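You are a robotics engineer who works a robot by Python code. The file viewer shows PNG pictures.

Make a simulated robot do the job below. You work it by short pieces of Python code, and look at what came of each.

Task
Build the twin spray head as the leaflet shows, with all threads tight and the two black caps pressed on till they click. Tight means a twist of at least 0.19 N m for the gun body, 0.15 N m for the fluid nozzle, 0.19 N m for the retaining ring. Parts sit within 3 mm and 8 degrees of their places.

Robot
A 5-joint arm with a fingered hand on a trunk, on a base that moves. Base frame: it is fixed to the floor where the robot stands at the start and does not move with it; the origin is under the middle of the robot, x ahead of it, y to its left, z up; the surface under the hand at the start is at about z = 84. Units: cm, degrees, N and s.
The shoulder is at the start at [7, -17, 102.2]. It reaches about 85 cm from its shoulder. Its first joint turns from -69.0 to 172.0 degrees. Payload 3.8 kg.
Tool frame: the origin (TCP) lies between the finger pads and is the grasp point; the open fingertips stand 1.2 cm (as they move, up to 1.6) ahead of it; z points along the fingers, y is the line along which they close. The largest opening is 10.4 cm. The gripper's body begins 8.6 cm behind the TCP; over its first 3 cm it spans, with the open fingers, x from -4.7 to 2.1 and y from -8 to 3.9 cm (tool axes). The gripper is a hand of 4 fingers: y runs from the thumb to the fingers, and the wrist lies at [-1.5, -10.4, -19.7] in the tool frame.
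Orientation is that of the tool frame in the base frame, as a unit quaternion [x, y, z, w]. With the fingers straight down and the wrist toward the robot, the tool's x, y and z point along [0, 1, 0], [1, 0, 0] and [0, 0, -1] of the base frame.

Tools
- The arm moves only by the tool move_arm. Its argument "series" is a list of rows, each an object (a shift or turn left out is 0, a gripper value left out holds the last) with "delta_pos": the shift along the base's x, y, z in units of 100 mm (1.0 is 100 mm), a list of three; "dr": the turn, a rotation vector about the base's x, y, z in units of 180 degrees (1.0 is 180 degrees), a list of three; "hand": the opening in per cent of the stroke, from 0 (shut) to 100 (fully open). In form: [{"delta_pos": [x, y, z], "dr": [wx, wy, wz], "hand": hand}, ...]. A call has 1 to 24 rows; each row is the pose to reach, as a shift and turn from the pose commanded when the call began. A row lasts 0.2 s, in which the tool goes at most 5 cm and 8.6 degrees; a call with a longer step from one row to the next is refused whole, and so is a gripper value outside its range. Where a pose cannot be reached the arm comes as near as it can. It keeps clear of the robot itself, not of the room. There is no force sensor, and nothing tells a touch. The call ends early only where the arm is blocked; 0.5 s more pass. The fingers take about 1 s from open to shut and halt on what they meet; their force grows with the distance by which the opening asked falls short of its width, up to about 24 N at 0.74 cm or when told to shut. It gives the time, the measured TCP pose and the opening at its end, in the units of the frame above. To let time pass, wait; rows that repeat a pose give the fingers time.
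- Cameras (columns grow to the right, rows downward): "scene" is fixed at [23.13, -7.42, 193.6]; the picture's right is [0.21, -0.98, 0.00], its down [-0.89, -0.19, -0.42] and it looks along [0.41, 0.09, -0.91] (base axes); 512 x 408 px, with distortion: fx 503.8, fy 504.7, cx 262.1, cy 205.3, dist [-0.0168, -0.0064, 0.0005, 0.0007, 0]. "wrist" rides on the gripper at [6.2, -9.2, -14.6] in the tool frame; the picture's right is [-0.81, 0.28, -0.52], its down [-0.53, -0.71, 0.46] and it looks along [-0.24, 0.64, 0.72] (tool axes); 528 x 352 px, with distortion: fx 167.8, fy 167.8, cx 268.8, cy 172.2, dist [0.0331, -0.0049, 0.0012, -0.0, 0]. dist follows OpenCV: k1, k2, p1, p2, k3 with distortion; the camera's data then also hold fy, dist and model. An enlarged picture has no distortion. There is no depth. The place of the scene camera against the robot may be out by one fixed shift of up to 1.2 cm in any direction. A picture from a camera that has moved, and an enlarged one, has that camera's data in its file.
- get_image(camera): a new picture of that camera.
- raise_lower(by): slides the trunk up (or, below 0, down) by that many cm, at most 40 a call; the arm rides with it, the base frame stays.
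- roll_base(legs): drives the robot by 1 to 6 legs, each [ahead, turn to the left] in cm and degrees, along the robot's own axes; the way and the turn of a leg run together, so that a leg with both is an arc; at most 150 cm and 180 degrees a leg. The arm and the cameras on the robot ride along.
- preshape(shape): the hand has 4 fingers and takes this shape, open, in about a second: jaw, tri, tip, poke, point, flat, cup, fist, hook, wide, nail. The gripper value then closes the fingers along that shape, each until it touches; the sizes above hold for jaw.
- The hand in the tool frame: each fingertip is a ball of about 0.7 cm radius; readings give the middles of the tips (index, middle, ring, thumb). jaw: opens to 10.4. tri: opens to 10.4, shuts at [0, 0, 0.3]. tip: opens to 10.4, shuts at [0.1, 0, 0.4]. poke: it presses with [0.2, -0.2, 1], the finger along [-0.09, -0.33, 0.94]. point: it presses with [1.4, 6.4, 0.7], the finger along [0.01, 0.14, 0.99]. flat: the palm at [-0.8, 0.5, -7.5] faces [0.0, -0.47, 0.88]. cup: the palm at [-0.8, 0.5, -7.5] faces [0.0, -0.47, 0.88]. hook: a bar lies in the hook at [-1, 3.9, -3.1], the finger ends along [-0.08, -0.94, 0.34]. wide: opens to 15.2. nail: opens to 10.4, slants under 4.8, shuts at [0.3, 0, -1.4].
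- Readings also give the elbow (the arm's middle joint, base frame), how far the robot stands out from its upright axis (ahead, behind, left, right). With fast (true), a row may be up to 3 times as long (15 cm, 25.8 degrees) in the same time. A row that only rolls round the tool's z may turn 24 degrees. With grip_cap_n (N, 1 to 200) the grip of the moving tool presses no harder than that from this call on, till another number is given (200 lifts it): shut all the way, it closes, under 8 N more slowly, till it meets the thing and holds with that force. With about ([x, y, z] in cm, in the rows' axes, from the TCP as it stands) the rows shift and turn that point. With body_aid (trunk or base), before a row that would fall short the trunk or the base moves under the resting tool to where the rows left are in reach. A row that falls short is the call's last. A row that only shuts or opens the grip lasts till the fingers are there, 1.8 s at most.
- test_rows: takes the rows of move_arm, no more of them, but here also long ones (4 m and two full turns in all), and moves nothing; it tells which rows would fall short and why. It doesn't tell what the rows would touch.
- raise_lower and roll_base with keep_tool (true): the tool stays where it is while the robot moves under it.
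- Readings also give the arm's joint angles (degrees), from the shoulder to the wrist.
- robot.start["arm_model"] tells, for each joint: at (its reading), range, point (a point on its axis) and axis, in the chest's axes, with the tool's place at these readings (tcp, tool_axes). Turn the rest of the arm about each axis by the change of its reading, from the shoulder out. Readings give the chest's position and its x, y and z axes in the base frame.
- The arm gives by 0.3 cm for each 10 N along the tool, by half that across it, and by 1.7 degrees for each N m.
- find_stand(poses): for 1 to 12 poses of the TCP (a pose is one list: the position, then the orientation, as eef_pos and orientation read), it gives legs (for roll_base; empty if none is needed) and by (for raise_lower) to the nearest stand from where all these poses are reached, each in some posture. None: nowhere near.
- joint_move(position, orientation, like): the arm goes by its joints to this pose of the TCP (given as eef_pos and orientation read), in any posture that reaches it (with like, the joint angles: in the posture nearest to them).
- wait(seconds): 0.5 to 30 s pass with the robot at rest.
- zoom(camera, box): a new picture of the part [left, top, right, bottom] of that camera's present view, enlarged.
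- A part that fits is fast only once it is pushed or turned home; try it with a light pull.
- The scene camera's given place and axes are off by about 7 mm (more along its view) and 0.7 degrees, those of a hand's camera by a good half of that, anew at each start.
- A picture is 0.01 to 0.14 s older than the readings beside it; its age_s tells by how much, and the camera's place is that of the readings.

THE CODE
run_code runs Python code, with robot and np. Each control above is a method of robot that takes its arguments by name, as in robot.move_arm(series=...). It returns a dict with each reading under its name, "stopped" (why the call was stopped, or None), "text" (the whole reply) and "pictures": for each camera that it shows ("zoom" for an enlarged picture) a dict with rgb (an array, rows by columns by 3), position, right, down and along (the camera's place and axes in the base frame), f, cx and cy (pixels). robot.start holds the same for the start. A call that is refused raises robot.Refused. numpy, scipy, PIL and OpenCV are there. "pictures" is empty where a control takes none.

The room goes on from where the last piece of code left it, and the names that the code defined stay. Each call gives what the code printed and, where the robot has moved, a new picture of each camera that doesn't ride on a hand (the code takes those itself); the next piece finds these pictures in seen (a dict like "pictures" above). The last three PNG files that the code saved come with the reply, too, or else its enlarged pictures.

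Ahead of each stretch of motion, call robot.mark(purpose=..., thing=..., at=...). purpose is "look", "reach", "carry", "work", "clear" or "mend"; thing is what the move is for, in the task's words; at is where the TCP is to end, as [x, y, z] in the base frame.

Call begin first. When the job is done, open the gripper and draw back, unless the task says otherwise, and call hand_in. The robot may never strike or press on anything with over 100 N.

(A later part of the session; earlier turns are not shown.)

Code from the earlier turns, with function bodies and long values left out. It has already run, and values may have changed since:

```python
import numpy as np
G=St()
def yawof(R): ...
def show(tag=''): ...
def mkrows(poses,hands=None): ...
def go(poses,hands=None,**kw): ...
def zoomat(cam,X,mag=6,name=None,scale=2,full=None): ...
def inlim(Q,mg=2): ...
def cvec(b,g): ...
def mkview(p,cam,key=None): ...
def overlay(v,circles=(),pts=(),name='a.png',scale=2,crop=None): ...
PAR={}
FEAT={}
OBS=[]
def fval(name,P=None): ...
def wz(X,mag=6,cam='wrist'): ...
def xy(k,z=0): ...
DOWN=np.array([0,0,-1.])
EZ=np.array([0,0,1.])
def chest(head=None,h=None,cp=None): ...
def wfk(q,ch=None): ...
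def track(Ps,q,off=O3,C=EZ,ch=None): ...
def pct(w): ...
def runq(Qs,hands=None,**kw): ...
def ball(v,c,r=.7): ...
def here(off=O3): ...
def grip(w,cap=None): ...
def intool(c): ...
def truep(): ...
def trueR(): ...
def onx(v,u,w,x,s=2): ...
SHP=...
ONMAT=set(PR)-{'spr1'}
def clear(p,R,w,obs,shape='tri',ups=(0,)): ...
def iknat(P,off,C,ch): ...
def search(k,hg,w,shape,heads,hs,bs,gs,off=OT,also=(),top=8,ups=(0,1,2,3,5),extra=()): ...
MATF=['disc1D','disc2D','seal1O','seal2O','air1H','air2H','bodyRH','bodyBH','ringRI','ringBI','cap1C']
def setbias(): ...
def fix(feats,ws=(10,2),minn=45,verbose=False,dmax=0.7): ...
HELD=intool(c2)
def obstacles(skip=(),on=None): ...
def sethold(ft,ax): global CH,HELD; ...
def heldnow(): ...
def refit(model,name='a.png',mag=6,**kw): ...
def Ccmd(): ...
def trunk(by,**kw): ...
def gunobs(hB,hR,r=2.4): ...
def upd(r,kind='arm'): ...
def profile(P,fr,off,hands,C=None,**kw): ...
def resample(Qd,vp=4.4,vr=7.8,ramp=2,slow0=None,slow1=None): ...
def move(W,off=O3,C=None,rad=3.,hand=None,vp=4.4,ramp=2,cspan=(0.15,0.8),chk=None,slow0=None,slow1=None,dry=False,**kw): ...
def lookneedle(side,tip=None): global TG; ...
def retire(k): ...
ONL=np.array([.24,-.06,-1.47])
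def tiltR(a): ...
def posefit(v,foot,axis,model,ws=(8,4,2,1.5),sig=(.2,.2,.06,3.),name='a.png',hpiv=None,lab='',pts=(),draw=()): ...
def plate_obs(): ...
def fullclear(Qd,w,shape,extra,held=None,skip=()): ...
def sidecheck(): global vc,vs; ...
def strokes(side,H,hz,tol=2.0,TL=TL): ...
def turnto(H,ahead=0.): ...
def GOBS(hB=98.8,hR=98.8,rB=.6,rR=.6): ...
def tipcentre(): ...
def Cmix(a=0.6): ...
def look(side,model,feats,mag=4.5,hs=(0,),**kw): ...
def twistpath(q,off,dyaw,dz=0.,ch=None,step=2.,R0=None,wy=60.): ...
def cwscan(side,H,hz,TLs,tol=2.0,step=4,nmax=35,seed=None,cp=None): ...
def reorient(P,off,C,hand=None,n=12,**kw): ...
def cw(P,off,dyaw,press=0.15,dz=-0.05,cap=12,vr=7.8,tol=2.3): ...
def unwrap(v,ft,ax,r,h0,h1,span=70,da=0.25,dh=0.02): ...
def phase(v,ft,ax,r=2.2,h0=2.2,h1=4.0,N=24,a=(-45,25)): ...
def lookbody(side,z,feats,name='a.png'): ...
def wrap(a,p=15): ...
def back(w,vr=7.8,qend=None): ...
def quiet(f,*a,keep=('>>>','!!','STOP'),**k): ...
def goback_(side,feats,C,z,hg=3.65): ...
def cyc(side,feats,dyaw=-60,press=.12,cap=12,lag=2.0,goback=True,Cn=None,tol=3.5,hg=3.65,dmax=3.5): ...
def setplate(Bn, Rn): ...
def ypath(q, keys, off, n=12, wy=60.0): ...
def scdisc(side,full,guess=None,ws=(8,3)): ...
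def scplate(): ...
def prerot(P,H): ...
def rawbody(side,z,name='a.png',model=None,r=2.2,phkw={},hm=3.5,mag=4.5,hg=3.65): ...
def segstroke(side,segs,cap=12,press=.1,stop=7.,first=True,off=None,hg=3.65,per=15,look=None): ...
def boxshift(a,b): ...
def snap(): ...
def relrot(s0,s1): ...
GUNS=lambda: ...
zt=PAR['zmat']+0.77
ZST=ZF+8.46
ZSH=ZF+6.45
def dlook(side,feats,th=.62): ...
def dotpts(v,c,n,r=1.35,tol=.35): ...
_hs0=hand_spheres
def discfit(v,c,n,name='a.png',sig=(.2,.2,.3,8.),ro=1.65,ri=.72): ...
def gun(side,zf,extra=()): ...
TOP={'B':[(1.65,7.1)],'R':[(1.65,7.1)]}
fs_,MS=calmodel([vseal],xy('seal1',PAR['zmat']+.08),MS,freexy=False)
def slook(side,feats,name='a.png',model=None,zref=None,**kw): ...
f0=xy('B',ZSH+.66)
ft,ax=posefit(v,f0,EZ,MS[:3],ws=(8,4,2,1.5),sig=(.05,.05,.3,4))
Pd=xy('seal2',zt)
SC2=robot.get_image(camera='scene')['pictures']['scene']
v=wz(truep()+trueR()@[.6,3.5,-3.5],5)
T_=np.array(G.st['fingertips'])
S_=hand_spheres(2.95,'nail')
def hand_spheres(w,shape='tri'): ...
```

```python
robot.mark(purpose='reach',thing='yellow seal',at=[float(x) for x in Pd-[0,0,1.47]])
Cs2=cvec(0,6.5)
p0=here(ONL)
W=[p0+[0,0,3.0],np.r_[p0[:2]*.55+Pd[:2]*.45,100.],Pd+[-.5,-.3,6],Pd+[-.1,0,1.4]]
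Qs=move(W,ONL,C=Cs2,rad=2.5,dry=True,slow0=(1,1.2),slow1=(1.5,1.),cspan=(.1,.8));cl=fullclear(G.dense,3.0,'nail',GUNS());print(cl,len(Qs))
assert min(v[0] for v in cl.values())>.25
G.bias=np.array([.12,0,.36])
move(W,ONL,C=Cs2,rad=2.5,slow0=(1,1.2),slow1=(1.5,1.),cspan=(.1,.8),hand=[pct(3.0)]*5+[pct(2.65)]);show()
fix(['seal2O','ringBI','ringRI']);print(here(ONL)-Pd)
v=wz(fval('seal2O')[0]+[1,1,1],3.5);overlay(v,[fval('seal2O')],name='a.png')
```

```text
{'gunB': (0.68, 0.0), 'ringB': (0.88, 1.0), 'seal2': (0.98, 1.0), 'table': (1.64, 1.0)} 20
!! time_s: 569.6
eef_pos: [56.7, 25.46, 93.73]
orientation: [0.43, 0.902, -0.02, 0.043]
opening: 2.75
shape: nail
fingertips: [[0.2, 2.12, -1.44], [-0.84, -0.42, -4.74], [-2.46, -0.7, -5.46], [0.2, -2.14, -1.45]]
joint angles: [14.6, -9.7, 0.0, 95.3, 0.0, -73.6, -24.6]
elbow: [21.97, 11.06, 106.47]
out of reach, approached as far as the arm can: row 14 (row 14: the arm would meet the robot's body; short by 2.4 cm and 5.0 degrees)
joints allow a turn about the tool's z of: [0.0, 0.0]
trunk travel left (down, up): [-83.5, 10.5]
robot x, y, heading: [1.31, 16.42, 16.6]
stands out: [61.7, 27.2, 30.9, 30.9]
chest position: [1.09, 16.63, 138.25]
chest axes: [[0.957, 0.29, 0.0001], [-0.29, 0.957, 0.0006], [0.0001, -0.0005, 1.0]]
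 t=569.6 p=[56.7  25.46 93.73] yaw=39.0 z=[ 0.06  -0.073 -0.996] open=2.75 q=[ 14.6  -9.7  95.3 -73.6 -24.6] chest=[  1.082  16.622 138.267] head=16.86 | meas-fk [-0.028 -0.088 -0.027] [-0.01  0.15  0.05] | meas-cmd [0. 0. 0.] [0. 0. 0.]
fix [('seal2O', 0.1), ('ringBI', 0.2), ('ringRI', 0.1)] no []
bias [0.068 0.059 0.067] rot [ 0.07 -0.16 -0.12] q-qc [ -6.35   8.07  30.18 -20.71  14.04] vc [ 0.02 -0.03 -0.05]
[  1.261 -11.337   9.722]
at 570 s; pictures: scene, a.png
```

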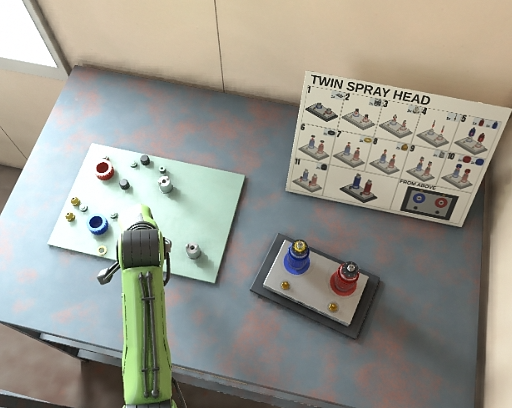

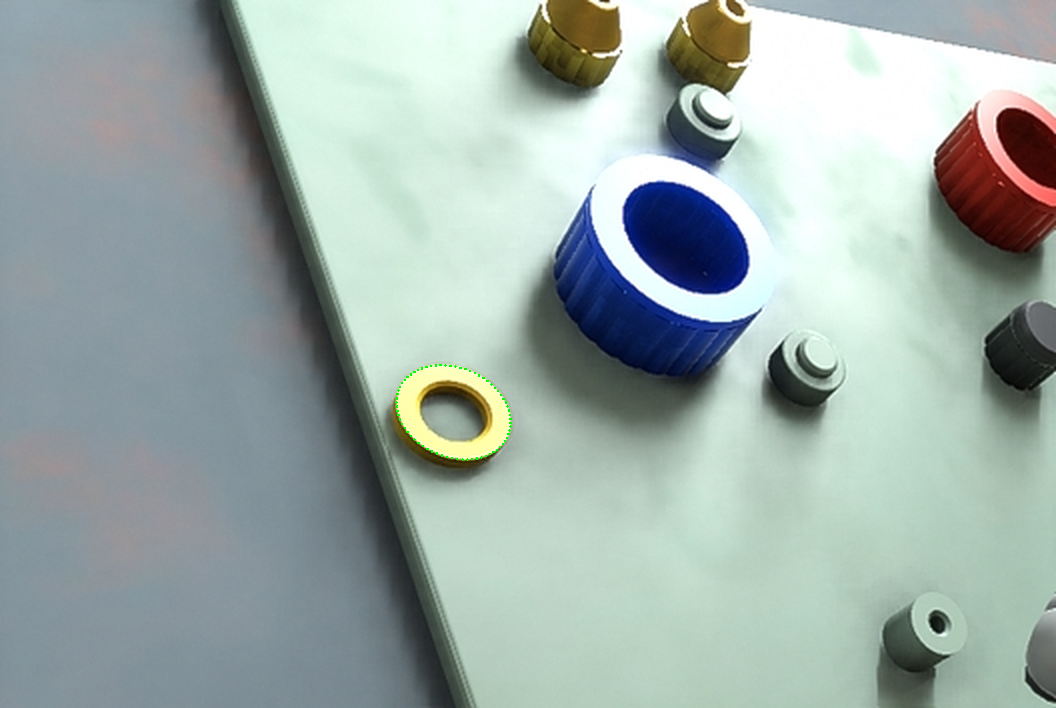

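```python
G.qc=G.q-np.array([.3,.1,.1,-.5,0]);G.cmd=wfk(G.qc);setbias()
def okq(Qs):
    r=robot.test_rows(series=mkrows([wfk(q) for q in Qs]));return r
r=okq([G.qc+[0,2,0,0,0]]);print(r['text'])
r=okq([G.qc+[0,2,0,0,0],np.array([22,-12,62,-50,-30.])]);print(r['text'])
print({k:v for k,v in r.items() if k not in('text','pictures')})
```

```text
bias [ 0.151 -0.099  0.258] rot [-0.08  0.05 -0.03] q-qc [ 0.3  0.1  0.1 -0.5  0. ] vc [ 0.02 -0.03 -0.05]
every row is in reach
fingertips at the last pose, as now bent (base frame): [[58.8, 25.3, 95.0], [57.2, 23.2, 98.5], [57.9, 21.9, 99.5], [55.5, 22.7, 95.2]]
would fall short: row 2 (row 2: the arm would meet the robot's body; short by 8.3 cm and 4.0 degrees; the last pose is in reach with the trunk moved by 5.0 cm; with body_aid the robot looks for a place from which the rows are in reach)
fingertips at the last pose, as now bent (base frame): [[59.5, 33.1, 84.7], [58.4, 30.9, 88.2], [59.2, 29.6, 89.2], [56.6, 30.1, 84.9]]
{'stopped': None, 'would fall short': "row 2 (row 2: the arm would meet the robot's body; short by 8.3 cm and 4.0 degrees; the last pose is in reach with the trunk moved by 5.0 cm; with body_aid the robot looks for a place from which the rows are in reach)", 'fingertips at the last pose, as now bent (base frame)': [[59.5, 33.1, 84.7], [58.4, 30.9, 88.2], [59.2, 29.6, 89.2], [56.6, 30.1, 84.9]]}
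at 570 s; pictures: scene
```

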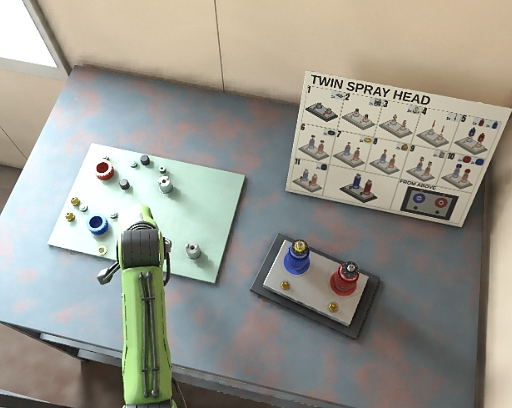

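```python
import re
LIM={}
for q1 in (0,10,16,22,28,35,45):
    qa=np.array([q1,0,max(25,95-1.3*q1),-55,-10.])
    Qs=list(np.linspace(G.qc,qa,9)[1:])+[qa+[0,-1.5*i,0,0,0] for i in range(1,15)]
    t=okq(Qs)['text'];m=re.search(r'would fall short: rows? (\d+)',t)
    LIM[q1]=None if not m else Qs[int(m.group(1))-1][1]
    print(q1,LIM[q1],t[:140].replace('\n',' '))
```

```text
0 -10.5 would fall short: row 15, 16, 17, 18, 19, 20, 21, 22 (row 15: the arm would meet the robot's body; short by 0.4 cm and 0.0 degrees; no clear
10 -10.5 would fall short: row 15, 16, 17, 18, 19, 20, 21, 22 (row 15: the arm would meet the robot's body; short by 0.8 cm and 1.0 degrees; no clear
16 -10.5 would fall short: row 15, 16, 17, 18, 19, 20, 21, 22 (row 15: the arm would meet the robot's body; short by 1.2 cm and 1.0 degrees; no clear
22 -12.0 would fall short: row 16, 17, 18, 19, 20, 21, 22 (row 16: the arm would meet the robot's body; short by 1.8 cm and 1.0 degrees; no clear pos
28 -13.5 would fall short: row 17, 18, 19, 20, 21, 22 (row 17: the arm would meet the robot's body; short by 1.6 cm and 1.0 degrees; no clear posture
35 -15.0 would fall short: row 18, 19, 20, 21, 22 (row 18: the arm would meet the robot's body; short by 0.6 cm and 0.0 degrees; no clear posture rea
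45 -18.0 would fall short: row 20, 21, 22 (row 20: the arm would meet the robot's body; short by 0.9 cm and 1.0 degrees; no clear posture reaches the
at 570 s; pictures: scene
```

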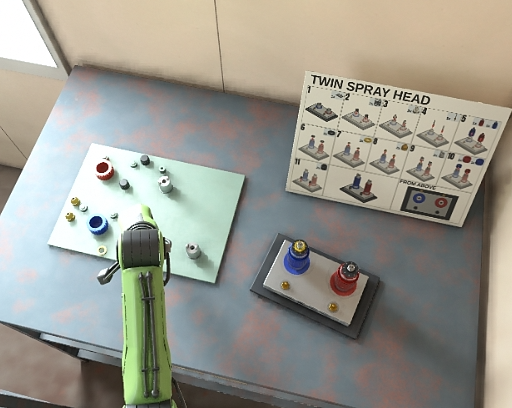

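```python
_inlim0=inlim
def inlim(Q,mg=2):
    Q=np.asarray(Q);return _inlim0(Q,mg)&(Q[...,1]>-8.6-np.maximum(0,Q[...,0]-16)*.25)
for H,h in ((26,138.3),(28,138.3),(30,138.3),(29,132),(31,128)):
  for b,g in ((0,7),(0,9),(0,11),(0,13)):
    ch=chest(H,h);q=iknat(Pd+[0,0,.12]-[.2,0,.45],ONL,cvec(b,g),ch)
    if q is not None:
        p,R=wfk(q,ch);q2=iknat(Pd+[0,0,5]-[.2,0,.45],ONL,cvec(b,g),ch)
        print(H,h,b,g,round(yawof(R)),q.round(1),np.round(clear(p+[.2,0,.45],R,2.7,obstacles(skip=('seal2',)),'nail',(0,1,2,4))[0],2),None if q2 is None else q2.round(1))
```

```text
28 138.3 0 7 50 [ 16.1  -8.1  73.  -52.4 -24.4] 0.16 None
28 138.3 0 9 52 [ 15.9  -8.3  73.2 -52.  -27.8] 0.39 None
28 138.3 0 11 55 [ 15.7  -8.5  73.3 -51.5 -31.1] 0.62 None
30 138.3 0 7 49 [ 15.1  -6.3  74.8 -52.8 -21.5] 0.1 [ 15.   -6.8  84.7 -62.7 -22.4]
30 138.3 0 9 51 [ 14.9  -6.5  74.9 -52.4 -24.9] 0.33 [ 14.8  -7.   84.8 -62.4 -25.8]
30 138.3 0 11 54 [ 14.7  -6.7  75.1 -52.  -28.3] 0.56 [ 14.6  -7.2  85.  -61.9 -29.2]
30 138.3 0 13 57 [ 14.5  -6.8  75.3 -51.4 -31.5] 0.78 [ 14.3  -7.4  85.2 -61.3 -32.5]
29 132 0 7 50 [ 15.7  -8.   86.4 -65.3 -24.2] 0.21 [ 17.4  -8.6  93.9 -74.7 -25. ]
29 132 0 9 53 [ 15.5  -8.2  86.5 -65.  -27.7] 0.45 [ 17.2  -8.8  94.1 -74.3 -28.5]
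29 132 0 11 56 [ 15.3  -8.4  86.7 -64.5 -31. ] 0.68 None
31 128 0 7 50 [ 16.1  -6.3  94.3 -73.4 -21.5] 0.18 [ 18.9  -6.7 100.6 -82.5 -22. ]
31 128 0 9 53 [ 16.   -6.5  94.4 -73.  -25. ] 0.41 [ 18.7  -6.9 100.7 -82.1 -25.5]
31 128 0 11 55 [ 15.7  -6.8  94.6 -72.5 -28.4] 0.65 [ 18.5  -7.2 100.9 -81.7 -28.9]
31 128 0 13 58 [ 15.4  -7.   94.9 -72.  -31.7] 0.86 [ 18.2  -7.4 101.2 -81.1 -32.2]
at 570 s; pictures: none, as the robot has not moved
```

```python
turnto(30.0);show();fix(['seal2O','ringBI'])
Cs2=cvec(0,9.5)
W=[Pd+[-.3,-.2,5],Pd+[-.1,-.1,1.4]]
Qs=move(W,ONL,C=Cs2,rad=2.5,dry=True,slow1=(1.5,1.),vp=3);cl=fullclear(G.dense,2.7,'nail',GUNS());print(cl,len(Qs),okq(Qs)['text'][:100])
assert min(v[0] for v in cl.values())>.25
move(W,ONL,C=Cs2,rad=2.5,slow1=(1.5,1.),vp=3);show()
fix(['seal2O','ringBI','ringRI']);print(here(ONL)-Pd)
v=wz(fval('seal2O')[0]+[1,1,1],3.5);overlay(v,[fval('seal2O')],name='a.png')
```

```text
base [  1.09   16.64  138.265] 30.04 t 570.9 q-qc [ 0.3  0.1 -0.1 -0.4  0.2]
 t=570.9 p=[53.27 37.94 93.76] yaw=52.0 z=[ 0.078 -0.056 -0.995] open=2.75 q=[ 14.6  -9.7  95.1 -73.5 -24.4] chest=[  1.09   16.64  138.265] head=30.04 | meas-fk [ 0.062 -0.101  0.115] [-0.01 -0.18 -0.  ] | meas-cmd [ 0.16  -0.123  0.223] [-0.12  0.02 -0.1 ]
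fix [('seal2O', 0.2), ('ringBI', 0.2)] no []
bias [ 0.158 -0.041  0.211] rot [-0.11  0.03 -0.07] q-qc [ 0.3  0.1 -0.1 -0.4  0.2] vc [-0.04  0.05  0.01]
Traceback (most recent call last):
  File "code178", line 4, in <module>
    Qs=move(W,ONL,C=Cs2,rad=2.5,dry=True,slow1=(1.5,1.),vp=3);cl=fullclear(G.dense,2.7,'nail',GUNS());print(cl,len(Qs),okq(Qs)['text'][:100])
  File "code66", line 18, in move
    plan(W,off,C,rad,vp,ramp,cspan);Qs=resample(G.dense,vp=vp,ramp=ramp,slow0=slow0,slow1=slow1)
    ~~~~^^^^^^^^^^^^^^^^^^^^^^^^^^^
  File "code43", line 7, in plan
    G.dense=track(Ps,G.qc,off,Cs)
            ~~~~~^^^^^^^^^^^^^^^^
  File "code28", line 31, in track
    if e>0.01 or not inlim(qn,1) or (i and abs(qn-q).max()>8): raise RuntimeError(f'path fails at {P} q={qn} e={e:.2f}')
                                                               ^^^^^^^^^^^^^^^^^^^^^^^^^^^^^^^^^^^^^^^^^^^^^^^^^^^^^^^^^
RuntimeError: path fails at [52.77  38.242 94.977] q=[ 14.3  -9.8  95.2 -73.1 -24.6] e=0.00
at 571 s; pictures: scene, 1299_zoom.png, 1300_zoom.png
```

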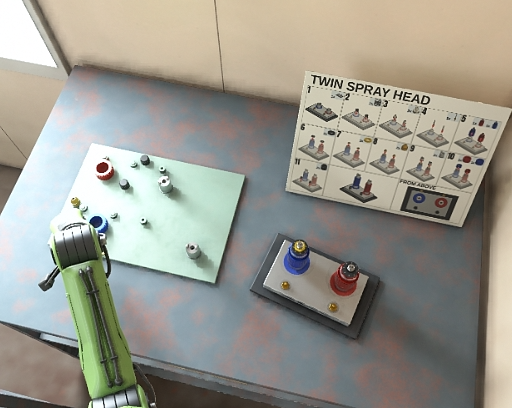

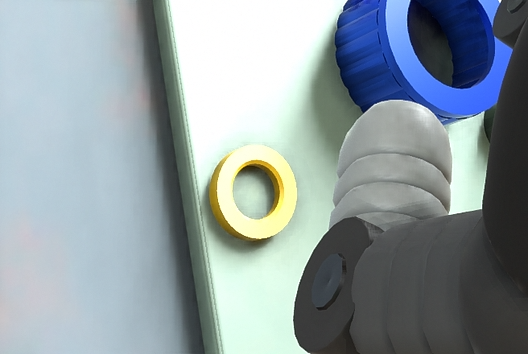

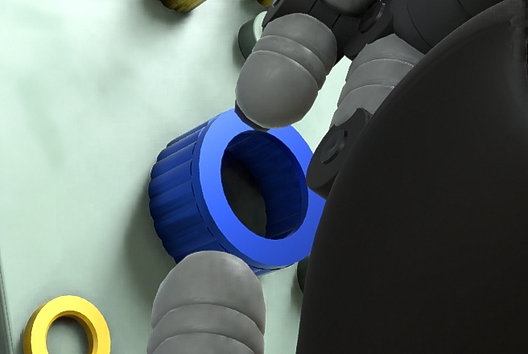

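```python
_inl=inlim;inlim=_inlim0
try:
    Qs=move(W,ONL,C=Cs2,rad=2.5,dry=True,slow1=(1.5,1.),vp=3);cl=fullclear(G.dense,2.7,'nail',GUNS());t=okq(Qs)['text'];print(cl,len(Qs),t[:100])
    assert min(v[0] for v in cl.values())>.25 and 'every row' in t
    move(W,ONL,C=Cs2,rad=2.5,slow1=(1.5,1.),vp=3);show()
finally: inlim=_inl
fix(['seal2O','ringBI','ringRI']);print(here(ONL)-Pd)
v=wz(fval('seal2O')[0]+[1,1,1],3.5);overlay(v,[fval('seal2O')],name='a.png')
```

```text
{'ringB': (0.8, 0.97), 'seal2': (0.9, 0.97), 'table': (1.69, 0.97)} 7 every row is in reach
fingertips at the last pose, as now bent (base frame): [[56.5, 38.7, 86.8], [5
 t=572.5 p=[55.5  36.62 85.52] yaw=52.3 z=[ 0.126 -0.106 -0.986] open=2.75 q=[ 14.8  -6.5  78.8 -56.4 -26. ] chest=[  1.095  16.66  138.263] head=30.02 | meas-fk [-0.057 -0.085 -0.011] [-0.03  0.11 -0.07] | meas-cmd [ 0.121 -0.187  0.225] [-0.3   0.27 -0.08]
fix [('seal2O', 0.2)] no ['ringBI', 'ringRI']
bias [ 0.212 -0.142  0.275] rot [-0.23  0.03 -0.18] q-qc [ 0.31  0.15  0.18 -0.76  0.01] vc [-0.07  0.06  0.04]
[-0.045 -0.2    1.464]
at 573 s; pictures: scene, a.png
```

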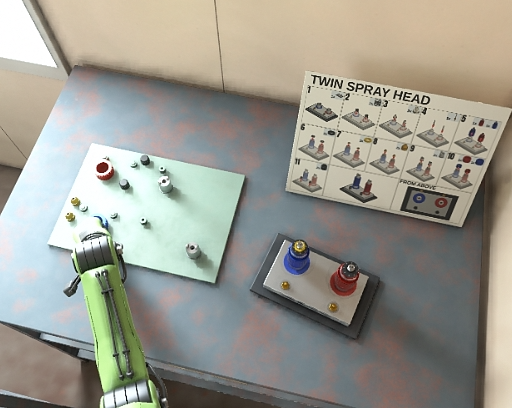

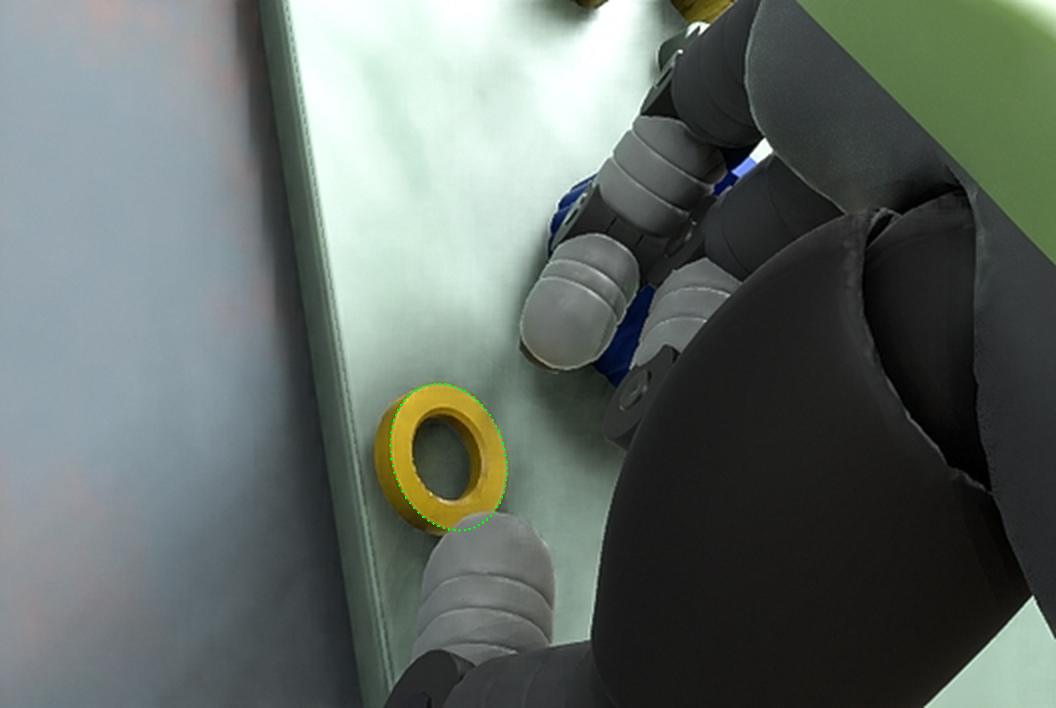

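```python
ONS=np.array([.25,-.06,-.85]);Pn=Pd-[0,0,.61]
G.bias=G.bias+[.04,.05,.03]
move([Pn+[0,0,.7],Pn-[0,0,.03]],ONS,vp=.5,rad=.2,slow1=(.5,.35));show()
fix(['seal2O']);it=intool(fval('seal2O')[0]-[0,0,.19]);print(it,G.st['fingertips'])
v=wz(fval('seal2O')[0]+[.5,.5,.5],4.5);overlay(v,[fval('seal2O')],name='b.png')
if abs(it[0]-.25)<.17 and abs(it[1])<.35 and it[2]<-.68:
    grip(0,5)
    retire('seal2');ONMAT.discard('seal2');MATF.remove('seal2O')
    robot.mark(purpose='carry',thing='yellow seal',at=[float(x) for x in xy('R',96.2)])
    p0=G.cmd[0]+G.cmd[1]@ONL
    runq(track([p0+[0,0,z] for z in(.4,1.0,1.8,2.6,3.0)],G.qc,ONL,G.cmd[1].T@DOWN));show();print(G.st['fingertips'])
    T_=np.array(G.st['fingertips']);c=truep()+trueR()@[.27,(T_[0,1]+T_[3,1])/2+.08,-.45];v=wz(c,6);ft,ax=posefit(v,c,EZ,MS,ws=(12,6,3,1.5),sig=(.2,.2,.15,8));sethold(ft,ax)
```

```text
t=574.0 p=[55.46 36.89 84.08] yaw=52.3 z=[ 0.132 -0.102 -0.986] open=2.75 q=[ 15.1  -6.6  75.4 -53.  -26. ] chest=[  1.08   16.697 138.276] head=30.01 | meas-fk [-0.075 -0.179 -0.062] [-0.02 -0.01 -0.06] | meas-cmd [ 0.148 -0.124  0.306] [-0.05 -0.06 -0.09]
fix [('seal2O', 0.2)] no []
bias [ 0.24  -0.063  0.41 ] rot [-0.15 -0.05 -0.14] q-qc [ 0.31  0.08  0.28 -0.56  0.04] vc [-0.02  0.06  0.04]
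[ 0.208 -0.081 -0.866] [[0.2, 2.03, -1.53], [-0.84, -0.42, -4.74], [-2.46, -0.7, -5.46], [0.2, -2.14, -1.45]]
opening 1.75 [[0.26, 1.5, -1.41], [-0.87, -0.43, -5.06], [-2.42, -0.69, -5.97], [0.35, -1.59, -1.46]]
 t=577.5 p=[55.48 36.91 86.86] yaw=52.6 z=[ 0.126 -0.1   -0.987] open=1.57 q=[ 14.8  -6.9  81.6 -59.1 -26.1] chest=[  1.076  16.726 138.302] head=30.00 | meas-fk [ 0.033 -0.111 -0.16 ] [-0.03  0.05  0.05] | meas-cmd [ 0.167 -0.108  0.086] [ 0.04  0.28 -0.29]
[[0.26, 1.5, -1.41], [-0.92, -0.33, -5.72], [-2.5, -0.56, -6.4], [0.35, -1.59, -1.46]]
 moved [-0.062  0.003  0.029] piv [-0.071  0.02   0.028] axis [-0.043  0.085  0.995] tilt 5.5 inliers [47, 37, 26, 58] []
HELD [ 0.315 -0.001 -0.487] CH [ 0.078 -0.04   0.996]
at 577 s; pictures: scene, b.png, a.png
```

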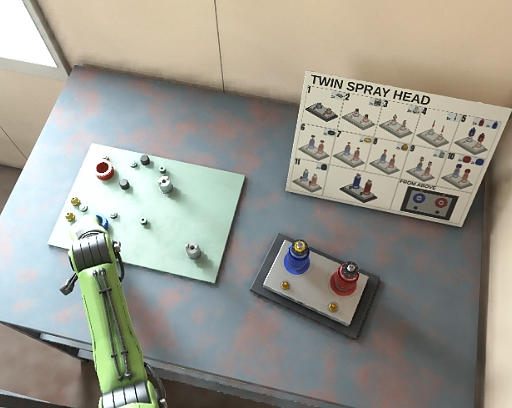

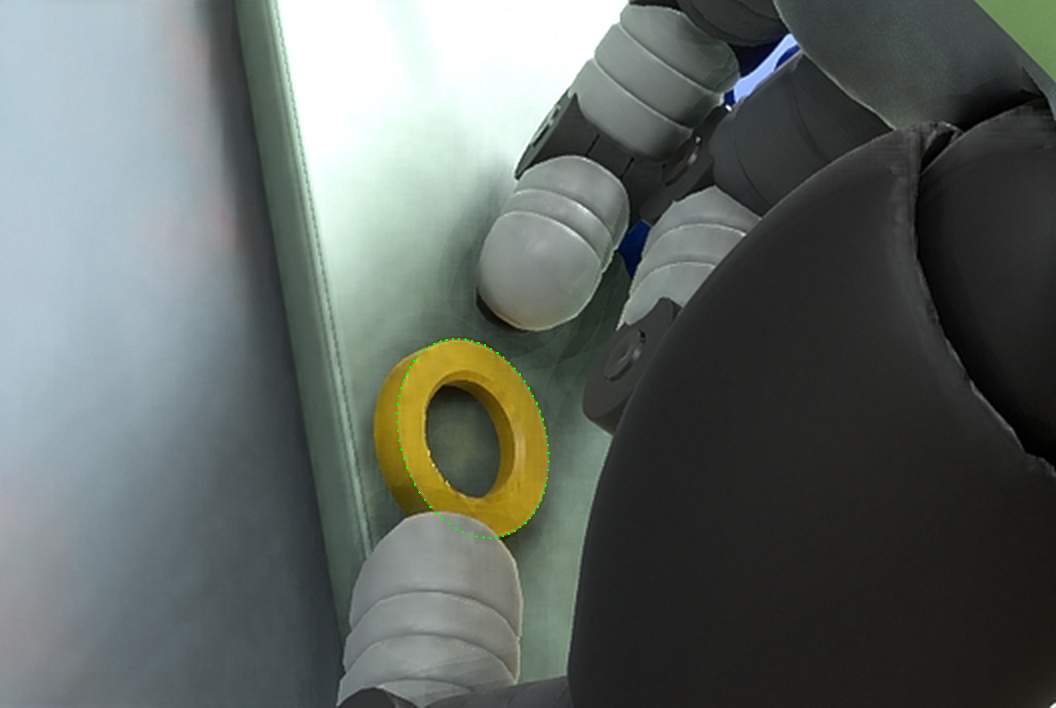

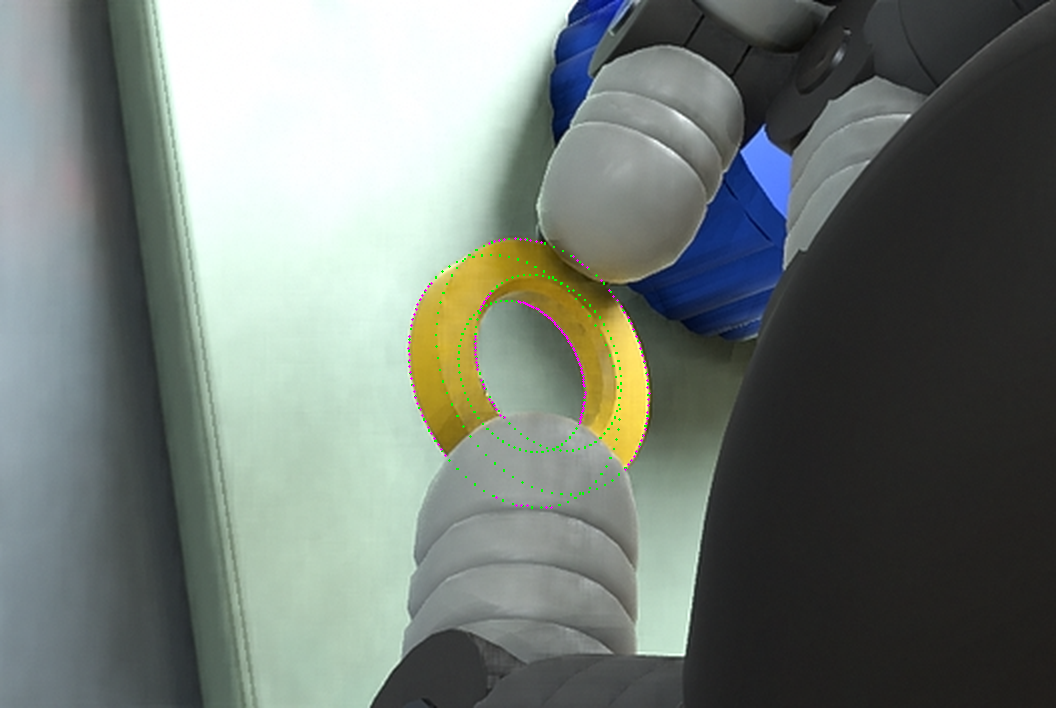

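```python
H2=16.0
G.bias=np.array([.18,0,.3])
p0=here(HELD);T=prerot(xy('R',100.1),H2)
W=[p0+[0,0,4],np.r_[p0[:2]*.45+T[:2]*.55,100.3],T]
Qs=move(W,HELD,C=Ccmd(),rad=5,dry=True,vp=3.8);cl=fullclear(G.dense,1.6,'nail',GUNS());t=okq(Qs)['text'];print(cl,G.dense[-1],t[:60])
assert min(v[0] for v in cl.values())>.8 and 'every row' in t
move(W,HELD,C=Ccmd(),rad=5,vp=3.8);show()
ft,ax=refit(MS,ws=(12,6,3,1.5),sig=(.15,.15,.12,5));print(ft)
if ft[2]>99.7:
    turnto(H2);show()
    ft,ax=slook('R',['discB','discR'])
```

```text
{'ringB': (1.88, 0.0), 'table': (3.17, 0.0)} [   9.597   39.128   98.824 -101.034   70.386] every row is in reach
fingertips at the last pose, as now be
 t=581.6 p=[64.37 -2.93 99.51] yaw=-46.4 z=[-0.035 -0.085 -0.996] open=1.6 q=[  10.3   39.1   98.4 -101.5   70.1] chest=[  1.055  16.698 138.305] head=30.00 | meas-fk [ 0.094 -0.092 -0.071] [-0.01  0.13  0.18] | meas-cmd [ 0.262 -0.129  0.17 ] [-0.01  0.33 -0.15]
 moved [-0.037  0.034  0.01 ] piv [-0.036  0.04   0.01 ] axis [0.003 0.034 0.999] tilt 2.0 inliers [46, 40, 35, 60] []
HELD [ 0.311 -0.05  -0.499] CH [ 0.056 -0.019  0.998]
[ 64.601  -2.592 100.053]
base [  0.97   16.59  138.308] 16.06 t 583.0 q-qc [ 0.6  -0.03 -0.42 -0.37 -0.29]
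 t=583.0 p=[ 57.82 -17.51  99.49] yaw=-60.4 z=[-0.052 -0.076 -0.996] open=1.6 q=[  10.2   39.1   98.4 -101.4   70.1] chest=[  0.97   16.59  138.308] head=16.06 | meas-fk [ 0.227  0.104 -0.034] [-0.06 -0.01  0.02] | meas-cmd [0.381 0.041 0.144] [-0.03  0.19 -0.25]
fix [('discR', 0.3)] no ['discB']
bias [0.309 0.031 0.217] rot [ 0.06  0.2  -0.29] q-qc [ 0.6  -0.03 -0.42 -0.37 -0.29] vc [-0.02 -0.04 -0.03]
 moved [-0.002 -0.007 -0.004] piv [-0.001 -0.007 -0.004] axis [0.018 0.027 0.999] tilt 1.9 inliers [46, 37, 35, 60] []
HELD [ 0.306 -0.046 -0.493] CH [ 0.053 -0.024  0.998]
bottom off [0.036 0.028 1.838]
at 583 s; pictures: scene, a.png
```

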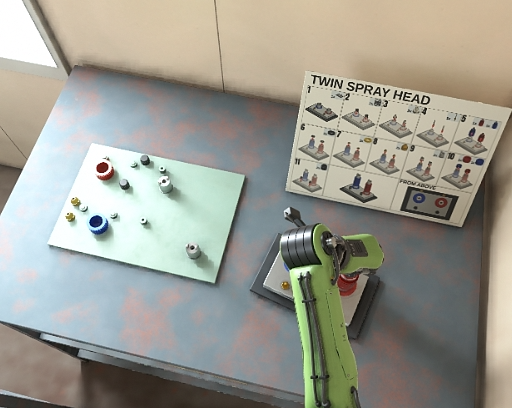

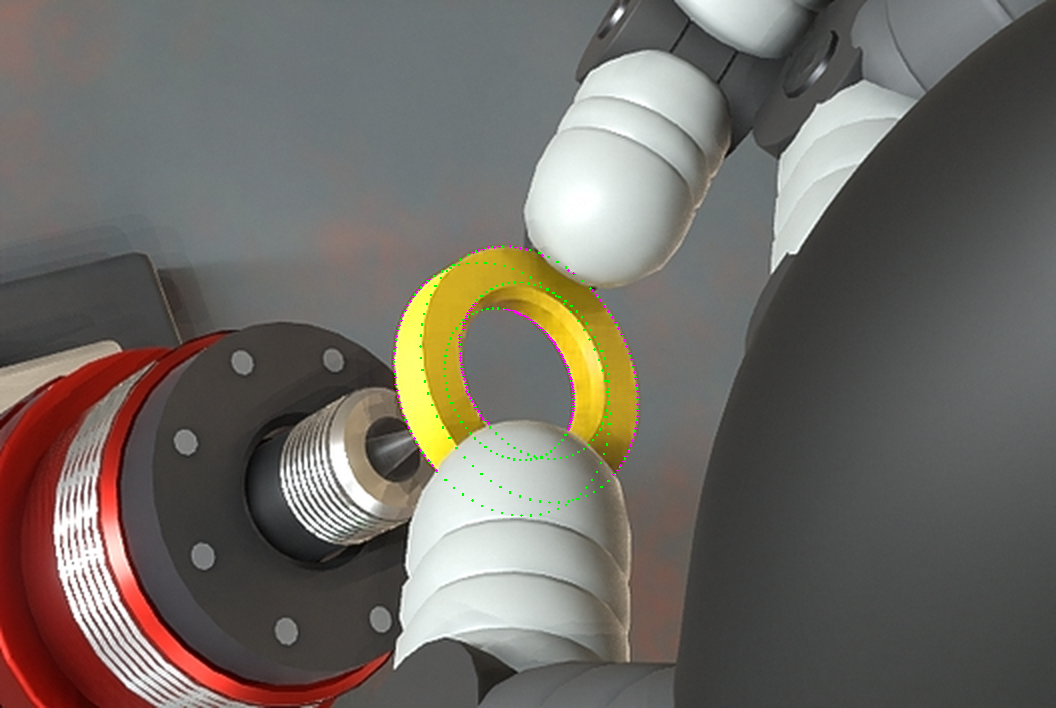

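```python
G.bias=np.array([.27,0,.27])
move([xy('R',99.1),xy('R',ZST+.3)],HELD,C=Ccmd(),vp=.55,rad=.2,cspan=(0,.7),ramp=1);show()
ft,ax=slook('R',['discR'],ws=(6,3,1.5),name='b.png')
if np.linalg.norm((ft-xy('R'))[:2])<.13:
    move([xy('R',ZST+.08),xy('R',ZST-.75)],HELD,vp=.25,rad=.05);show()
    ft,ax=slook('R',['discR'],ws=(8,4,2,1.5))
```

```text
t=584.8 p=[ 57.69 -17.58  97.9 ] yaw=-63.0 z=[-0.036 -0.046 -0.998] open=1.6 q=[  9.5  38.2  96.6 -99.5  73.7] chest=[  0.955  16.575 138.311] head=16.08 | meas-fk [ 0.119 -0.102 -0.04 ] [-0.02  0.15 -0.04] | meas-cmd [ 0.245 -0.055  0.156] [ 0.08  0.21 -0.29]
fix [('discR', 0.2)] no []
bias [0.226 0.049 0.138] rot [-0.01  0.25 -0.35] q-qc [ 0.5  -0.07 -0.17 -0.42 -0.1 ] vc [0.01 0.08 0.02]
 moved [0.004 0.014 0.009] piv [0.003 0.014 0.009] axis [-0.003  0.002  1.   ] tilt 0.2 inliers [46, 33, 32, 60] []
HELD [ 0.316 -0.056 -0.503] CH [ 0.057 -0.022  0.998]
bottom off [-0.037  0.062  0.176]
 t=586.7 p=[ 57.75 -17.68  97.01] yaw=-61.7 z=[-0.032 -0.045 -0.998] open=1.62 q=[  8.7  38.1  95.6 -97.2  73.2] chest=[  0.947  16.577 138.314] head=16.09 | meas-fk [ 0.153  0.017 -0.027] [ 0.14 -0.1   0.06] | meas-cmd [ 0.259 -0.084  0.193] [ 0.15  0.02 -0.54]
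fix [('discR', 0.3)] no []
bias [ 0.242 -0.053  0.216] rot [-0.04  0.16 -0.68] q-qc [ 0.56  0.05 -0.32 -0.59  0.06] vc [-0.03 -0.02  0.02]
 moved [-0.02   0.039  0.02 ] piv [-0.027  0.044  0.019] axis [-0.039  0.025  0.999] tilt 2.7 inliers [48, 38, 21, 1] []
HELD [ 0.316 -0.1   -0.524] CH [0.076 0.015 0.997]
bottom off [-0.    -0.065 -0.653]
at 587 s; pictures: scene, b.png, a.png
```

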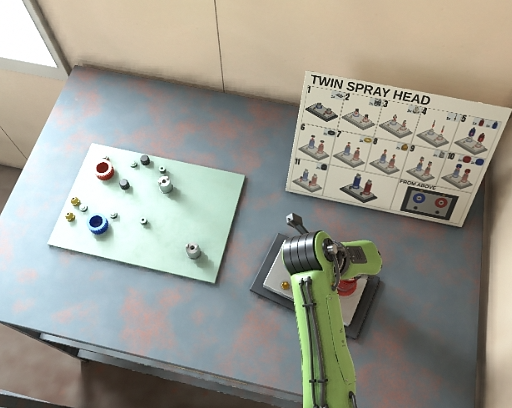

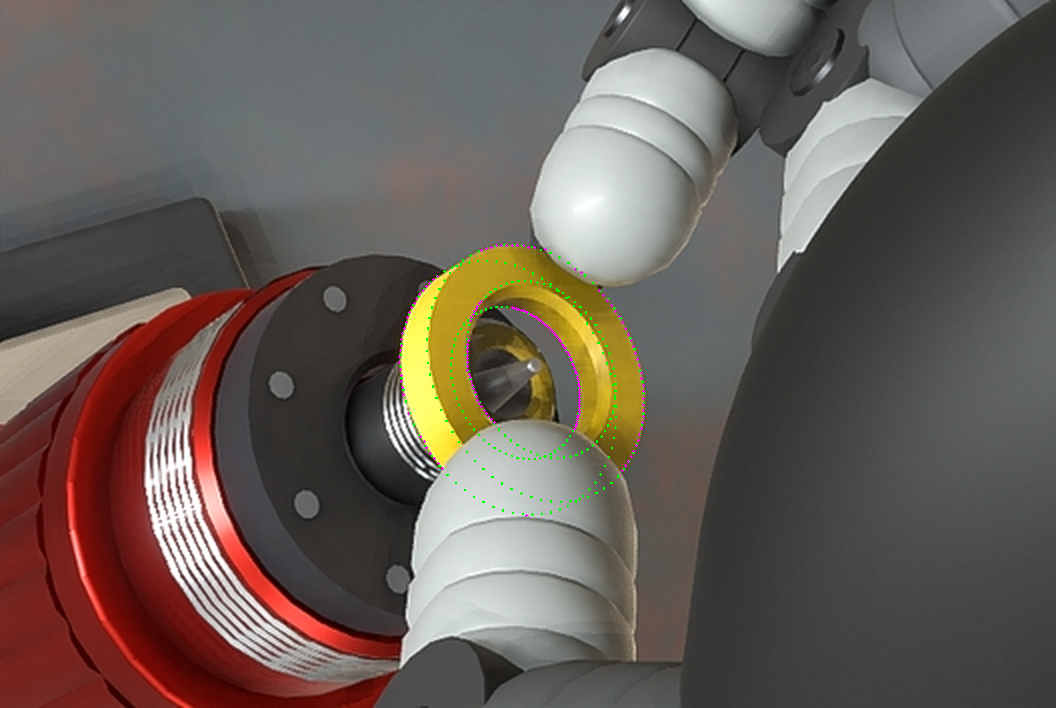

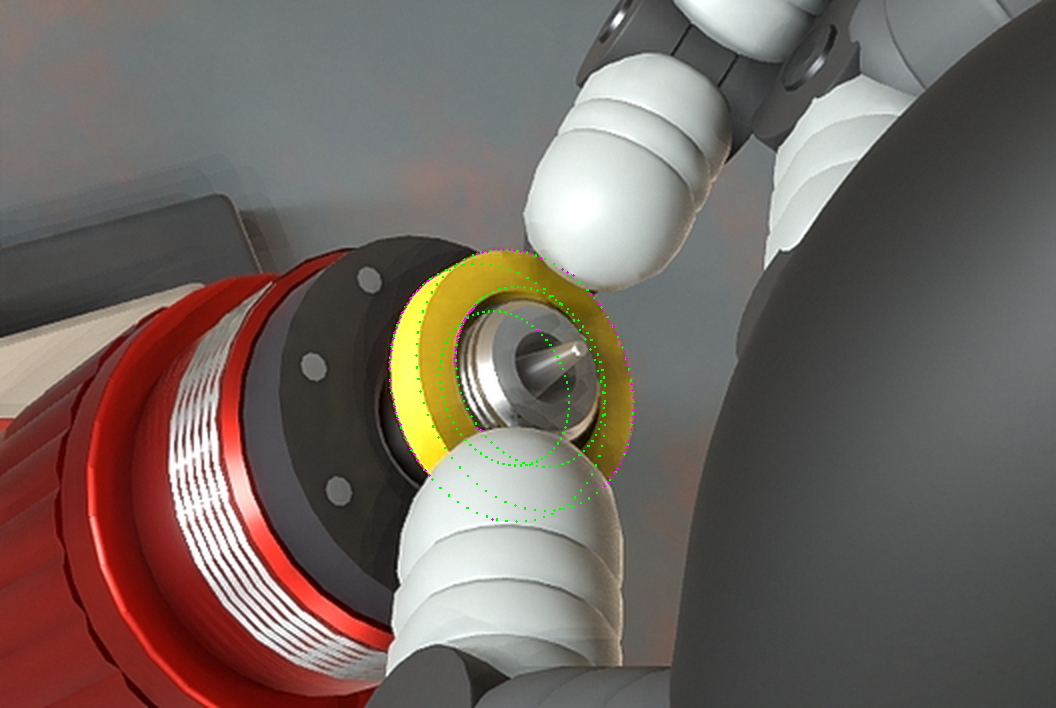

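```python
robot.mark(purpose='clear',thing='yellow seal',at=[float(x) for x in G.p+[0,0,3]])
go([G.cmd],[pct(3.0)]);print(G.st['opening'])
fix(['discR']);f0=xy('R',ZSH+.66);v=wz(f0,6);ft,ax=posefit(v,f0,EZ,MS[:3],ws=(8,4,2,1.5),sig=(.05,.05,.3,4));print('seal on R',(ft-xy('R',ZSH)).round(3))
TOP['R']=[(1.65,7.1),(1.08,7.5)]
print('noz2');o=search('noz2',.88,3.2,'tri',[24,28,32,36,45,60,70,76],[138.3,128,120],[0],[-4,0,4,8],off=np.array([.05,0,.36]),top=10)
ONMAT.discard('noz2')
print('noz1');o=search('noz1',.88,3.2,'tri',[20,24,28,32,45,60,66,70,74,78,82],[138.3,128,120],[0],[-8,-4,0,4,8],off=np.array([.05,0,.36]),top=14)
ONMAT.add('noz2')
SC2=robot.get_image(camera='scene')['pictures']['scene'];v=mkview(zoomat('scene',xy('pegB',85.5),6,full=SC2),'scene');overlay(v,[(xy(k,PAR['zmat']+1.25),1.15) for k in('noz1','noz2')]+[(xy('pegB',PAR['zmat']+.8),.97)],name='b.png')
```

```text
2.94
fix [('discR', 0.2)] no []
bias [ 0.249 -0.1    0.142] rot [-0.23  0.21 -0.2 ] q-qc [ 0.36  0.15 -0.22 -0.29 -0.24] vc [0.04 0.01 0.01]
 moved [-0.023 -0.024 -0.084] piv [-0.023 -0.018 -0.084] axis [0.001 0.024 1.   ] tilt 1.4 inliers [34, 45, 60] []
seal on R [-0.023 -0.024  0.576]
noz2
0.64 noz1 28 120 0 8 61 [] [ 42. -14.  71. -77. -30.]
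0.58 noz1 28 128 0 8 59 [] [ 39. -13.  60. -63. -29.]
0.52 noz1 32 120 0 8 58 [] [ 40.  -9.  75. -78. -25.]
0.48 noz1 32 128 0 8 57 [] [ 36.  -9.  65. -65. -25.]
0.47 noz1 28 138.3 0 8 57 [] [ 43. -11.  31. -38. -26.]
0.4 noz1 28 120 0 4 55 [] [ 42. -13.  70. -77. -23.]
0.41 noz1 32 138.3 0 8 55 [] [ 39.  -8.  40. -42. -23.]
0.4 noz1 36 120 0 8 55 [] [ 38.  -5.  80. -80. -20.]
0.33 noz1 28 128 0 4 54 [] [ 39. -12.  60. -63. -22.]
0.37 noz1 36 128 0 8 54 [] [ 34.  -5.  70. -67. -20.]
noz1
0.91 pegB 66 120 0 0 0 [] [ 26.  34.  89. -97.  56.]
1.03 pegB 70 128 0 0 -3 [] [ 18.  35.  82. -86.  66.]
1.49 pegB 74 128 0 0 -17 [] [ 18.  38.  79. -94.  80.]
1.24 pegB 78 138.3 0 0 -9 [] [ 11.  37.  65. -72.  81.]
0.97 pegB 82 138.3 0 0 -32 [] [ 17.  38.  55. -83.  99.]
1.12 pegB 66 120 0 -4 -6 [] [ 25.  34.  90. -97.  64.]
1.23 pegB 70 128 0 -4 -9 [] [ 17.  36.  83. -87.  74.]
1.0 pegB 74 138.3 0 -4 -3 [] [ 11.  35.  68. -66.  75.]
1.34 pegB 74 128 0 -4 -22 [] [ 17.  39.  80. -94.  87.]
1.25 pegB 74 128 0 4 -10 [] [ 18.  38.  79. -92.  71.]
1.43 pegB 78 138.3 0 -4 -15 [] [ 10.  37.  66. -73.  88.]
0.99 pegB 78 138.3 0 4 -2 [] [ 12.  37.  65. -71.  73.]
1.31 pegB 82 138.3 0 4 -23 [] [ 16.  39.  56. -81.  90.]
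0.89 pegB 66 128 0 -4 0 [] [ 19.  32.  83. -82.  62.]
at 588 s; pictures: scene, a.png, b.png
```

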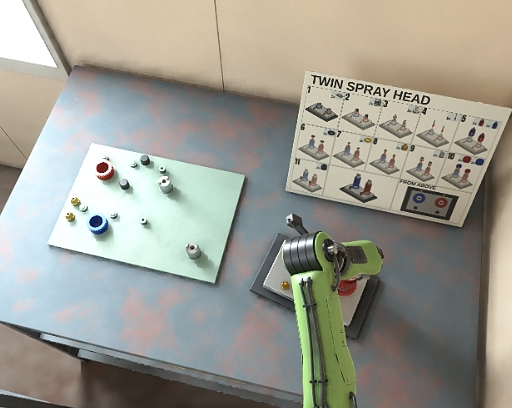

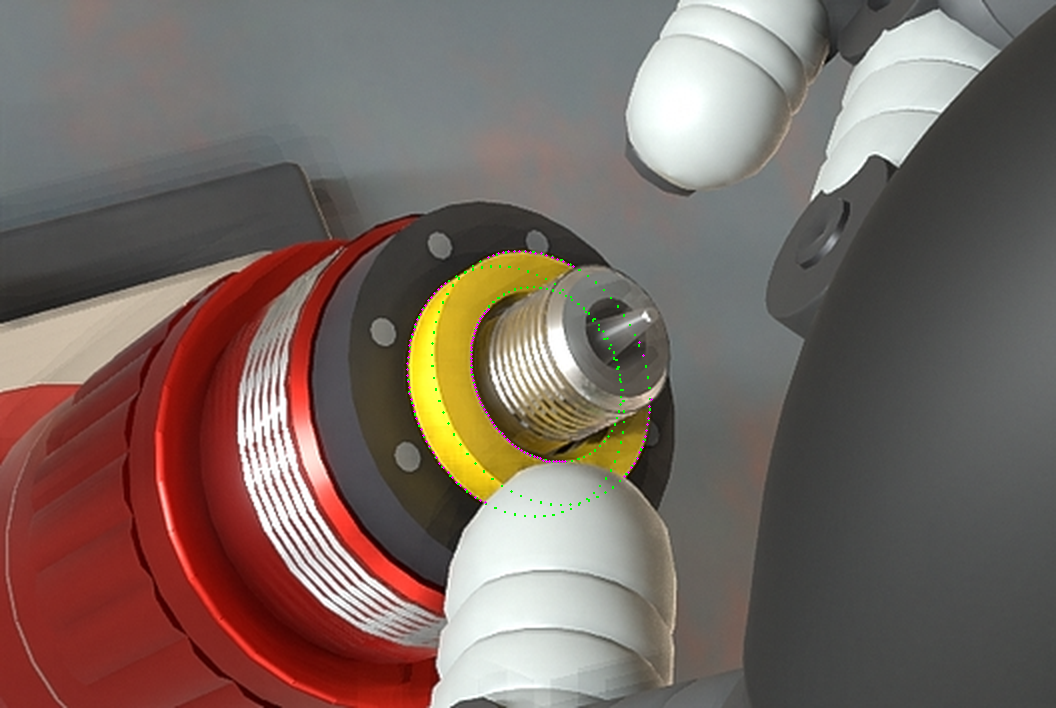

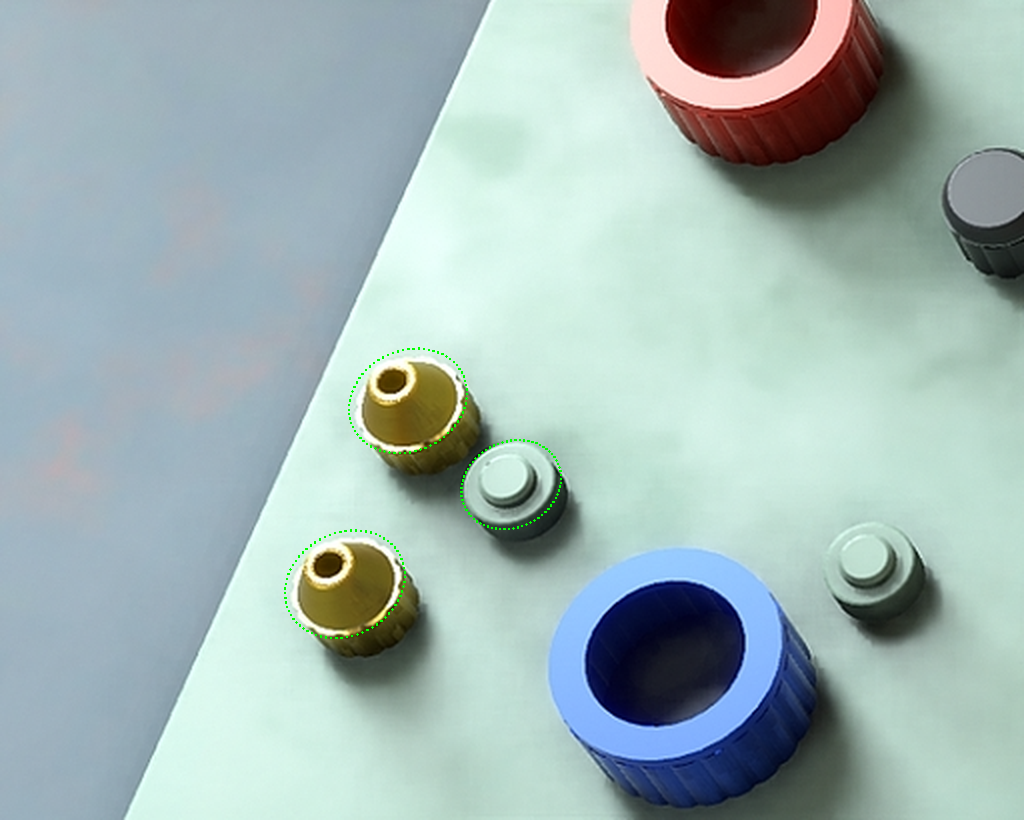

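```python
SHP['noz']=[(1.1,1.12),(.8,1.75),(.5,2.35)]
ONZ=np.array([.05,-.05,.36]);HN=28.0;CN=cvec(0,3)
Pz=xy('noz2',PAR['zmat']+.08+.80)
ch=chest(HN);G.bias=np.array([.2,0,.33])
q=iknat(Pz-G.bias,ONZ,CN,ch);p,R=wfk(q,ch);print(q,yawof(R),clear(p+G.bias,R,2.9,obstacles(skip=('noz2',)),'tri',(0,.5,1,2,4)),clear(p+G.bias,R,2.9,obstacles(skip=tuple(ONMAT-{'noz2'})),'tri',(0,.5,1,2,4)))
robot.mark(purpose='reach',thing='fluid nozzle',at=[float(x) for x in Pz+[0,0,.36]])
p0=here(ONL);T=prerot(Pz+[0,0,7.5],HN)
W=[p0+[0,0,3.0]+G.cmd[1]@(ONZ-ONL),np.r_[p0[:2]*.7+T[:2]*.3+[3,0],99.4],T]
W=[W[0],np.r_[p0[:2]*.8+T[:2]*.2+[4,0],99.0],T+[0,-8,3],T]
Qs=move(W,ONZ,C=CN,rad=2.5,dry=True,slow0=(1,1.2),cspan=(.1,.8));cl=fullclear(G.dense,3.0,'nail',GUNS());t=okq(Qs)['text'];print(cl,len(Qs),t[:80])
assert min(v[0] for v in cl.values())>.3 and 'every row' in t
move(W,ONZ,C=CN,rad=2.5,slow0=(1,1.2),cspan=(.1,.8));show()
upd(robot.preshape(shape='tri'))
turnto(HN);show()
fix(['ringBI','ringRI','cap1C','pegBC']) if 'pegBC' in FEAT and any(o['f']=='pegBC' for o in OBS) else fix(['ringBI','ringRI','cap1C'])
vn0=wz(xy('noz2',85.8),6);overlay(vn0,[(xy(k,PAR['zmat']+h),r) for k in('noz1','noz2') for h,r in((1.12,1.1),(.08,1.1),(2.3,.42))],name='a.png')
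```

```text
[ 43.996 -10.691  28.663 -36.744 -17.75 ] 49.68488489746544 (0.2258232410434241, 'noz1') (0.30050913776699106, 'noz2')
{'gunR': (0.71, 0.0), 'gunB': (0.97, 0.23)} 19 every row is in reach
fingertips at the last pose, as now bent (base frame): [[6
 t=592.3 p=[66.79 33.98 93.4 ] yaw=39.5 z=[ 0.028 -0.04  -0.999] open=2.94 q=[ 39.5 -11.7  53.2 -57.3 -19.9] chest=[  0.938  16.57  138.328] head=16.09 | meas-fk [ 0.127  0.05  -0.047] [ 0.06  0.14 -0.06] | meas-cmd [0.397 0.114 0.244] [ 0.04  0.32 -0.24]
base [  0.96  16.53 138.33] 28.04 t 594.7 q-qc [ 0.59  0.17 -0.49 -0.22  0.36]
 t=594.7 p=[61.76 47.12 93.38] yaw=51.6 z=[ 0.036 -0.036 -0.999] open=10.21 q=[ 39.3 -11.6  53.5 -57.4 -19.9] chest=[  0.96  16.53 138.33] head=28.04 | meas-fk [ 0.077  0.156 -0.017] [-0.1   0.12  0.12] | meas-cmd [0.35  0.116 0.215] [-0.19  0.28 -0.16]
fix [('cap1C', 0.7)] no ['ringBI', 'ringRI']
bias [0.5   0.041 0.123] rot [-0.08  0.23 -0.21] q-qc [ 0.59  0.17 -0.49 -0.22  0.36] vc [ 0.01 -0.12 -0.07]
at 595 s; pictures: scene, a.png
```

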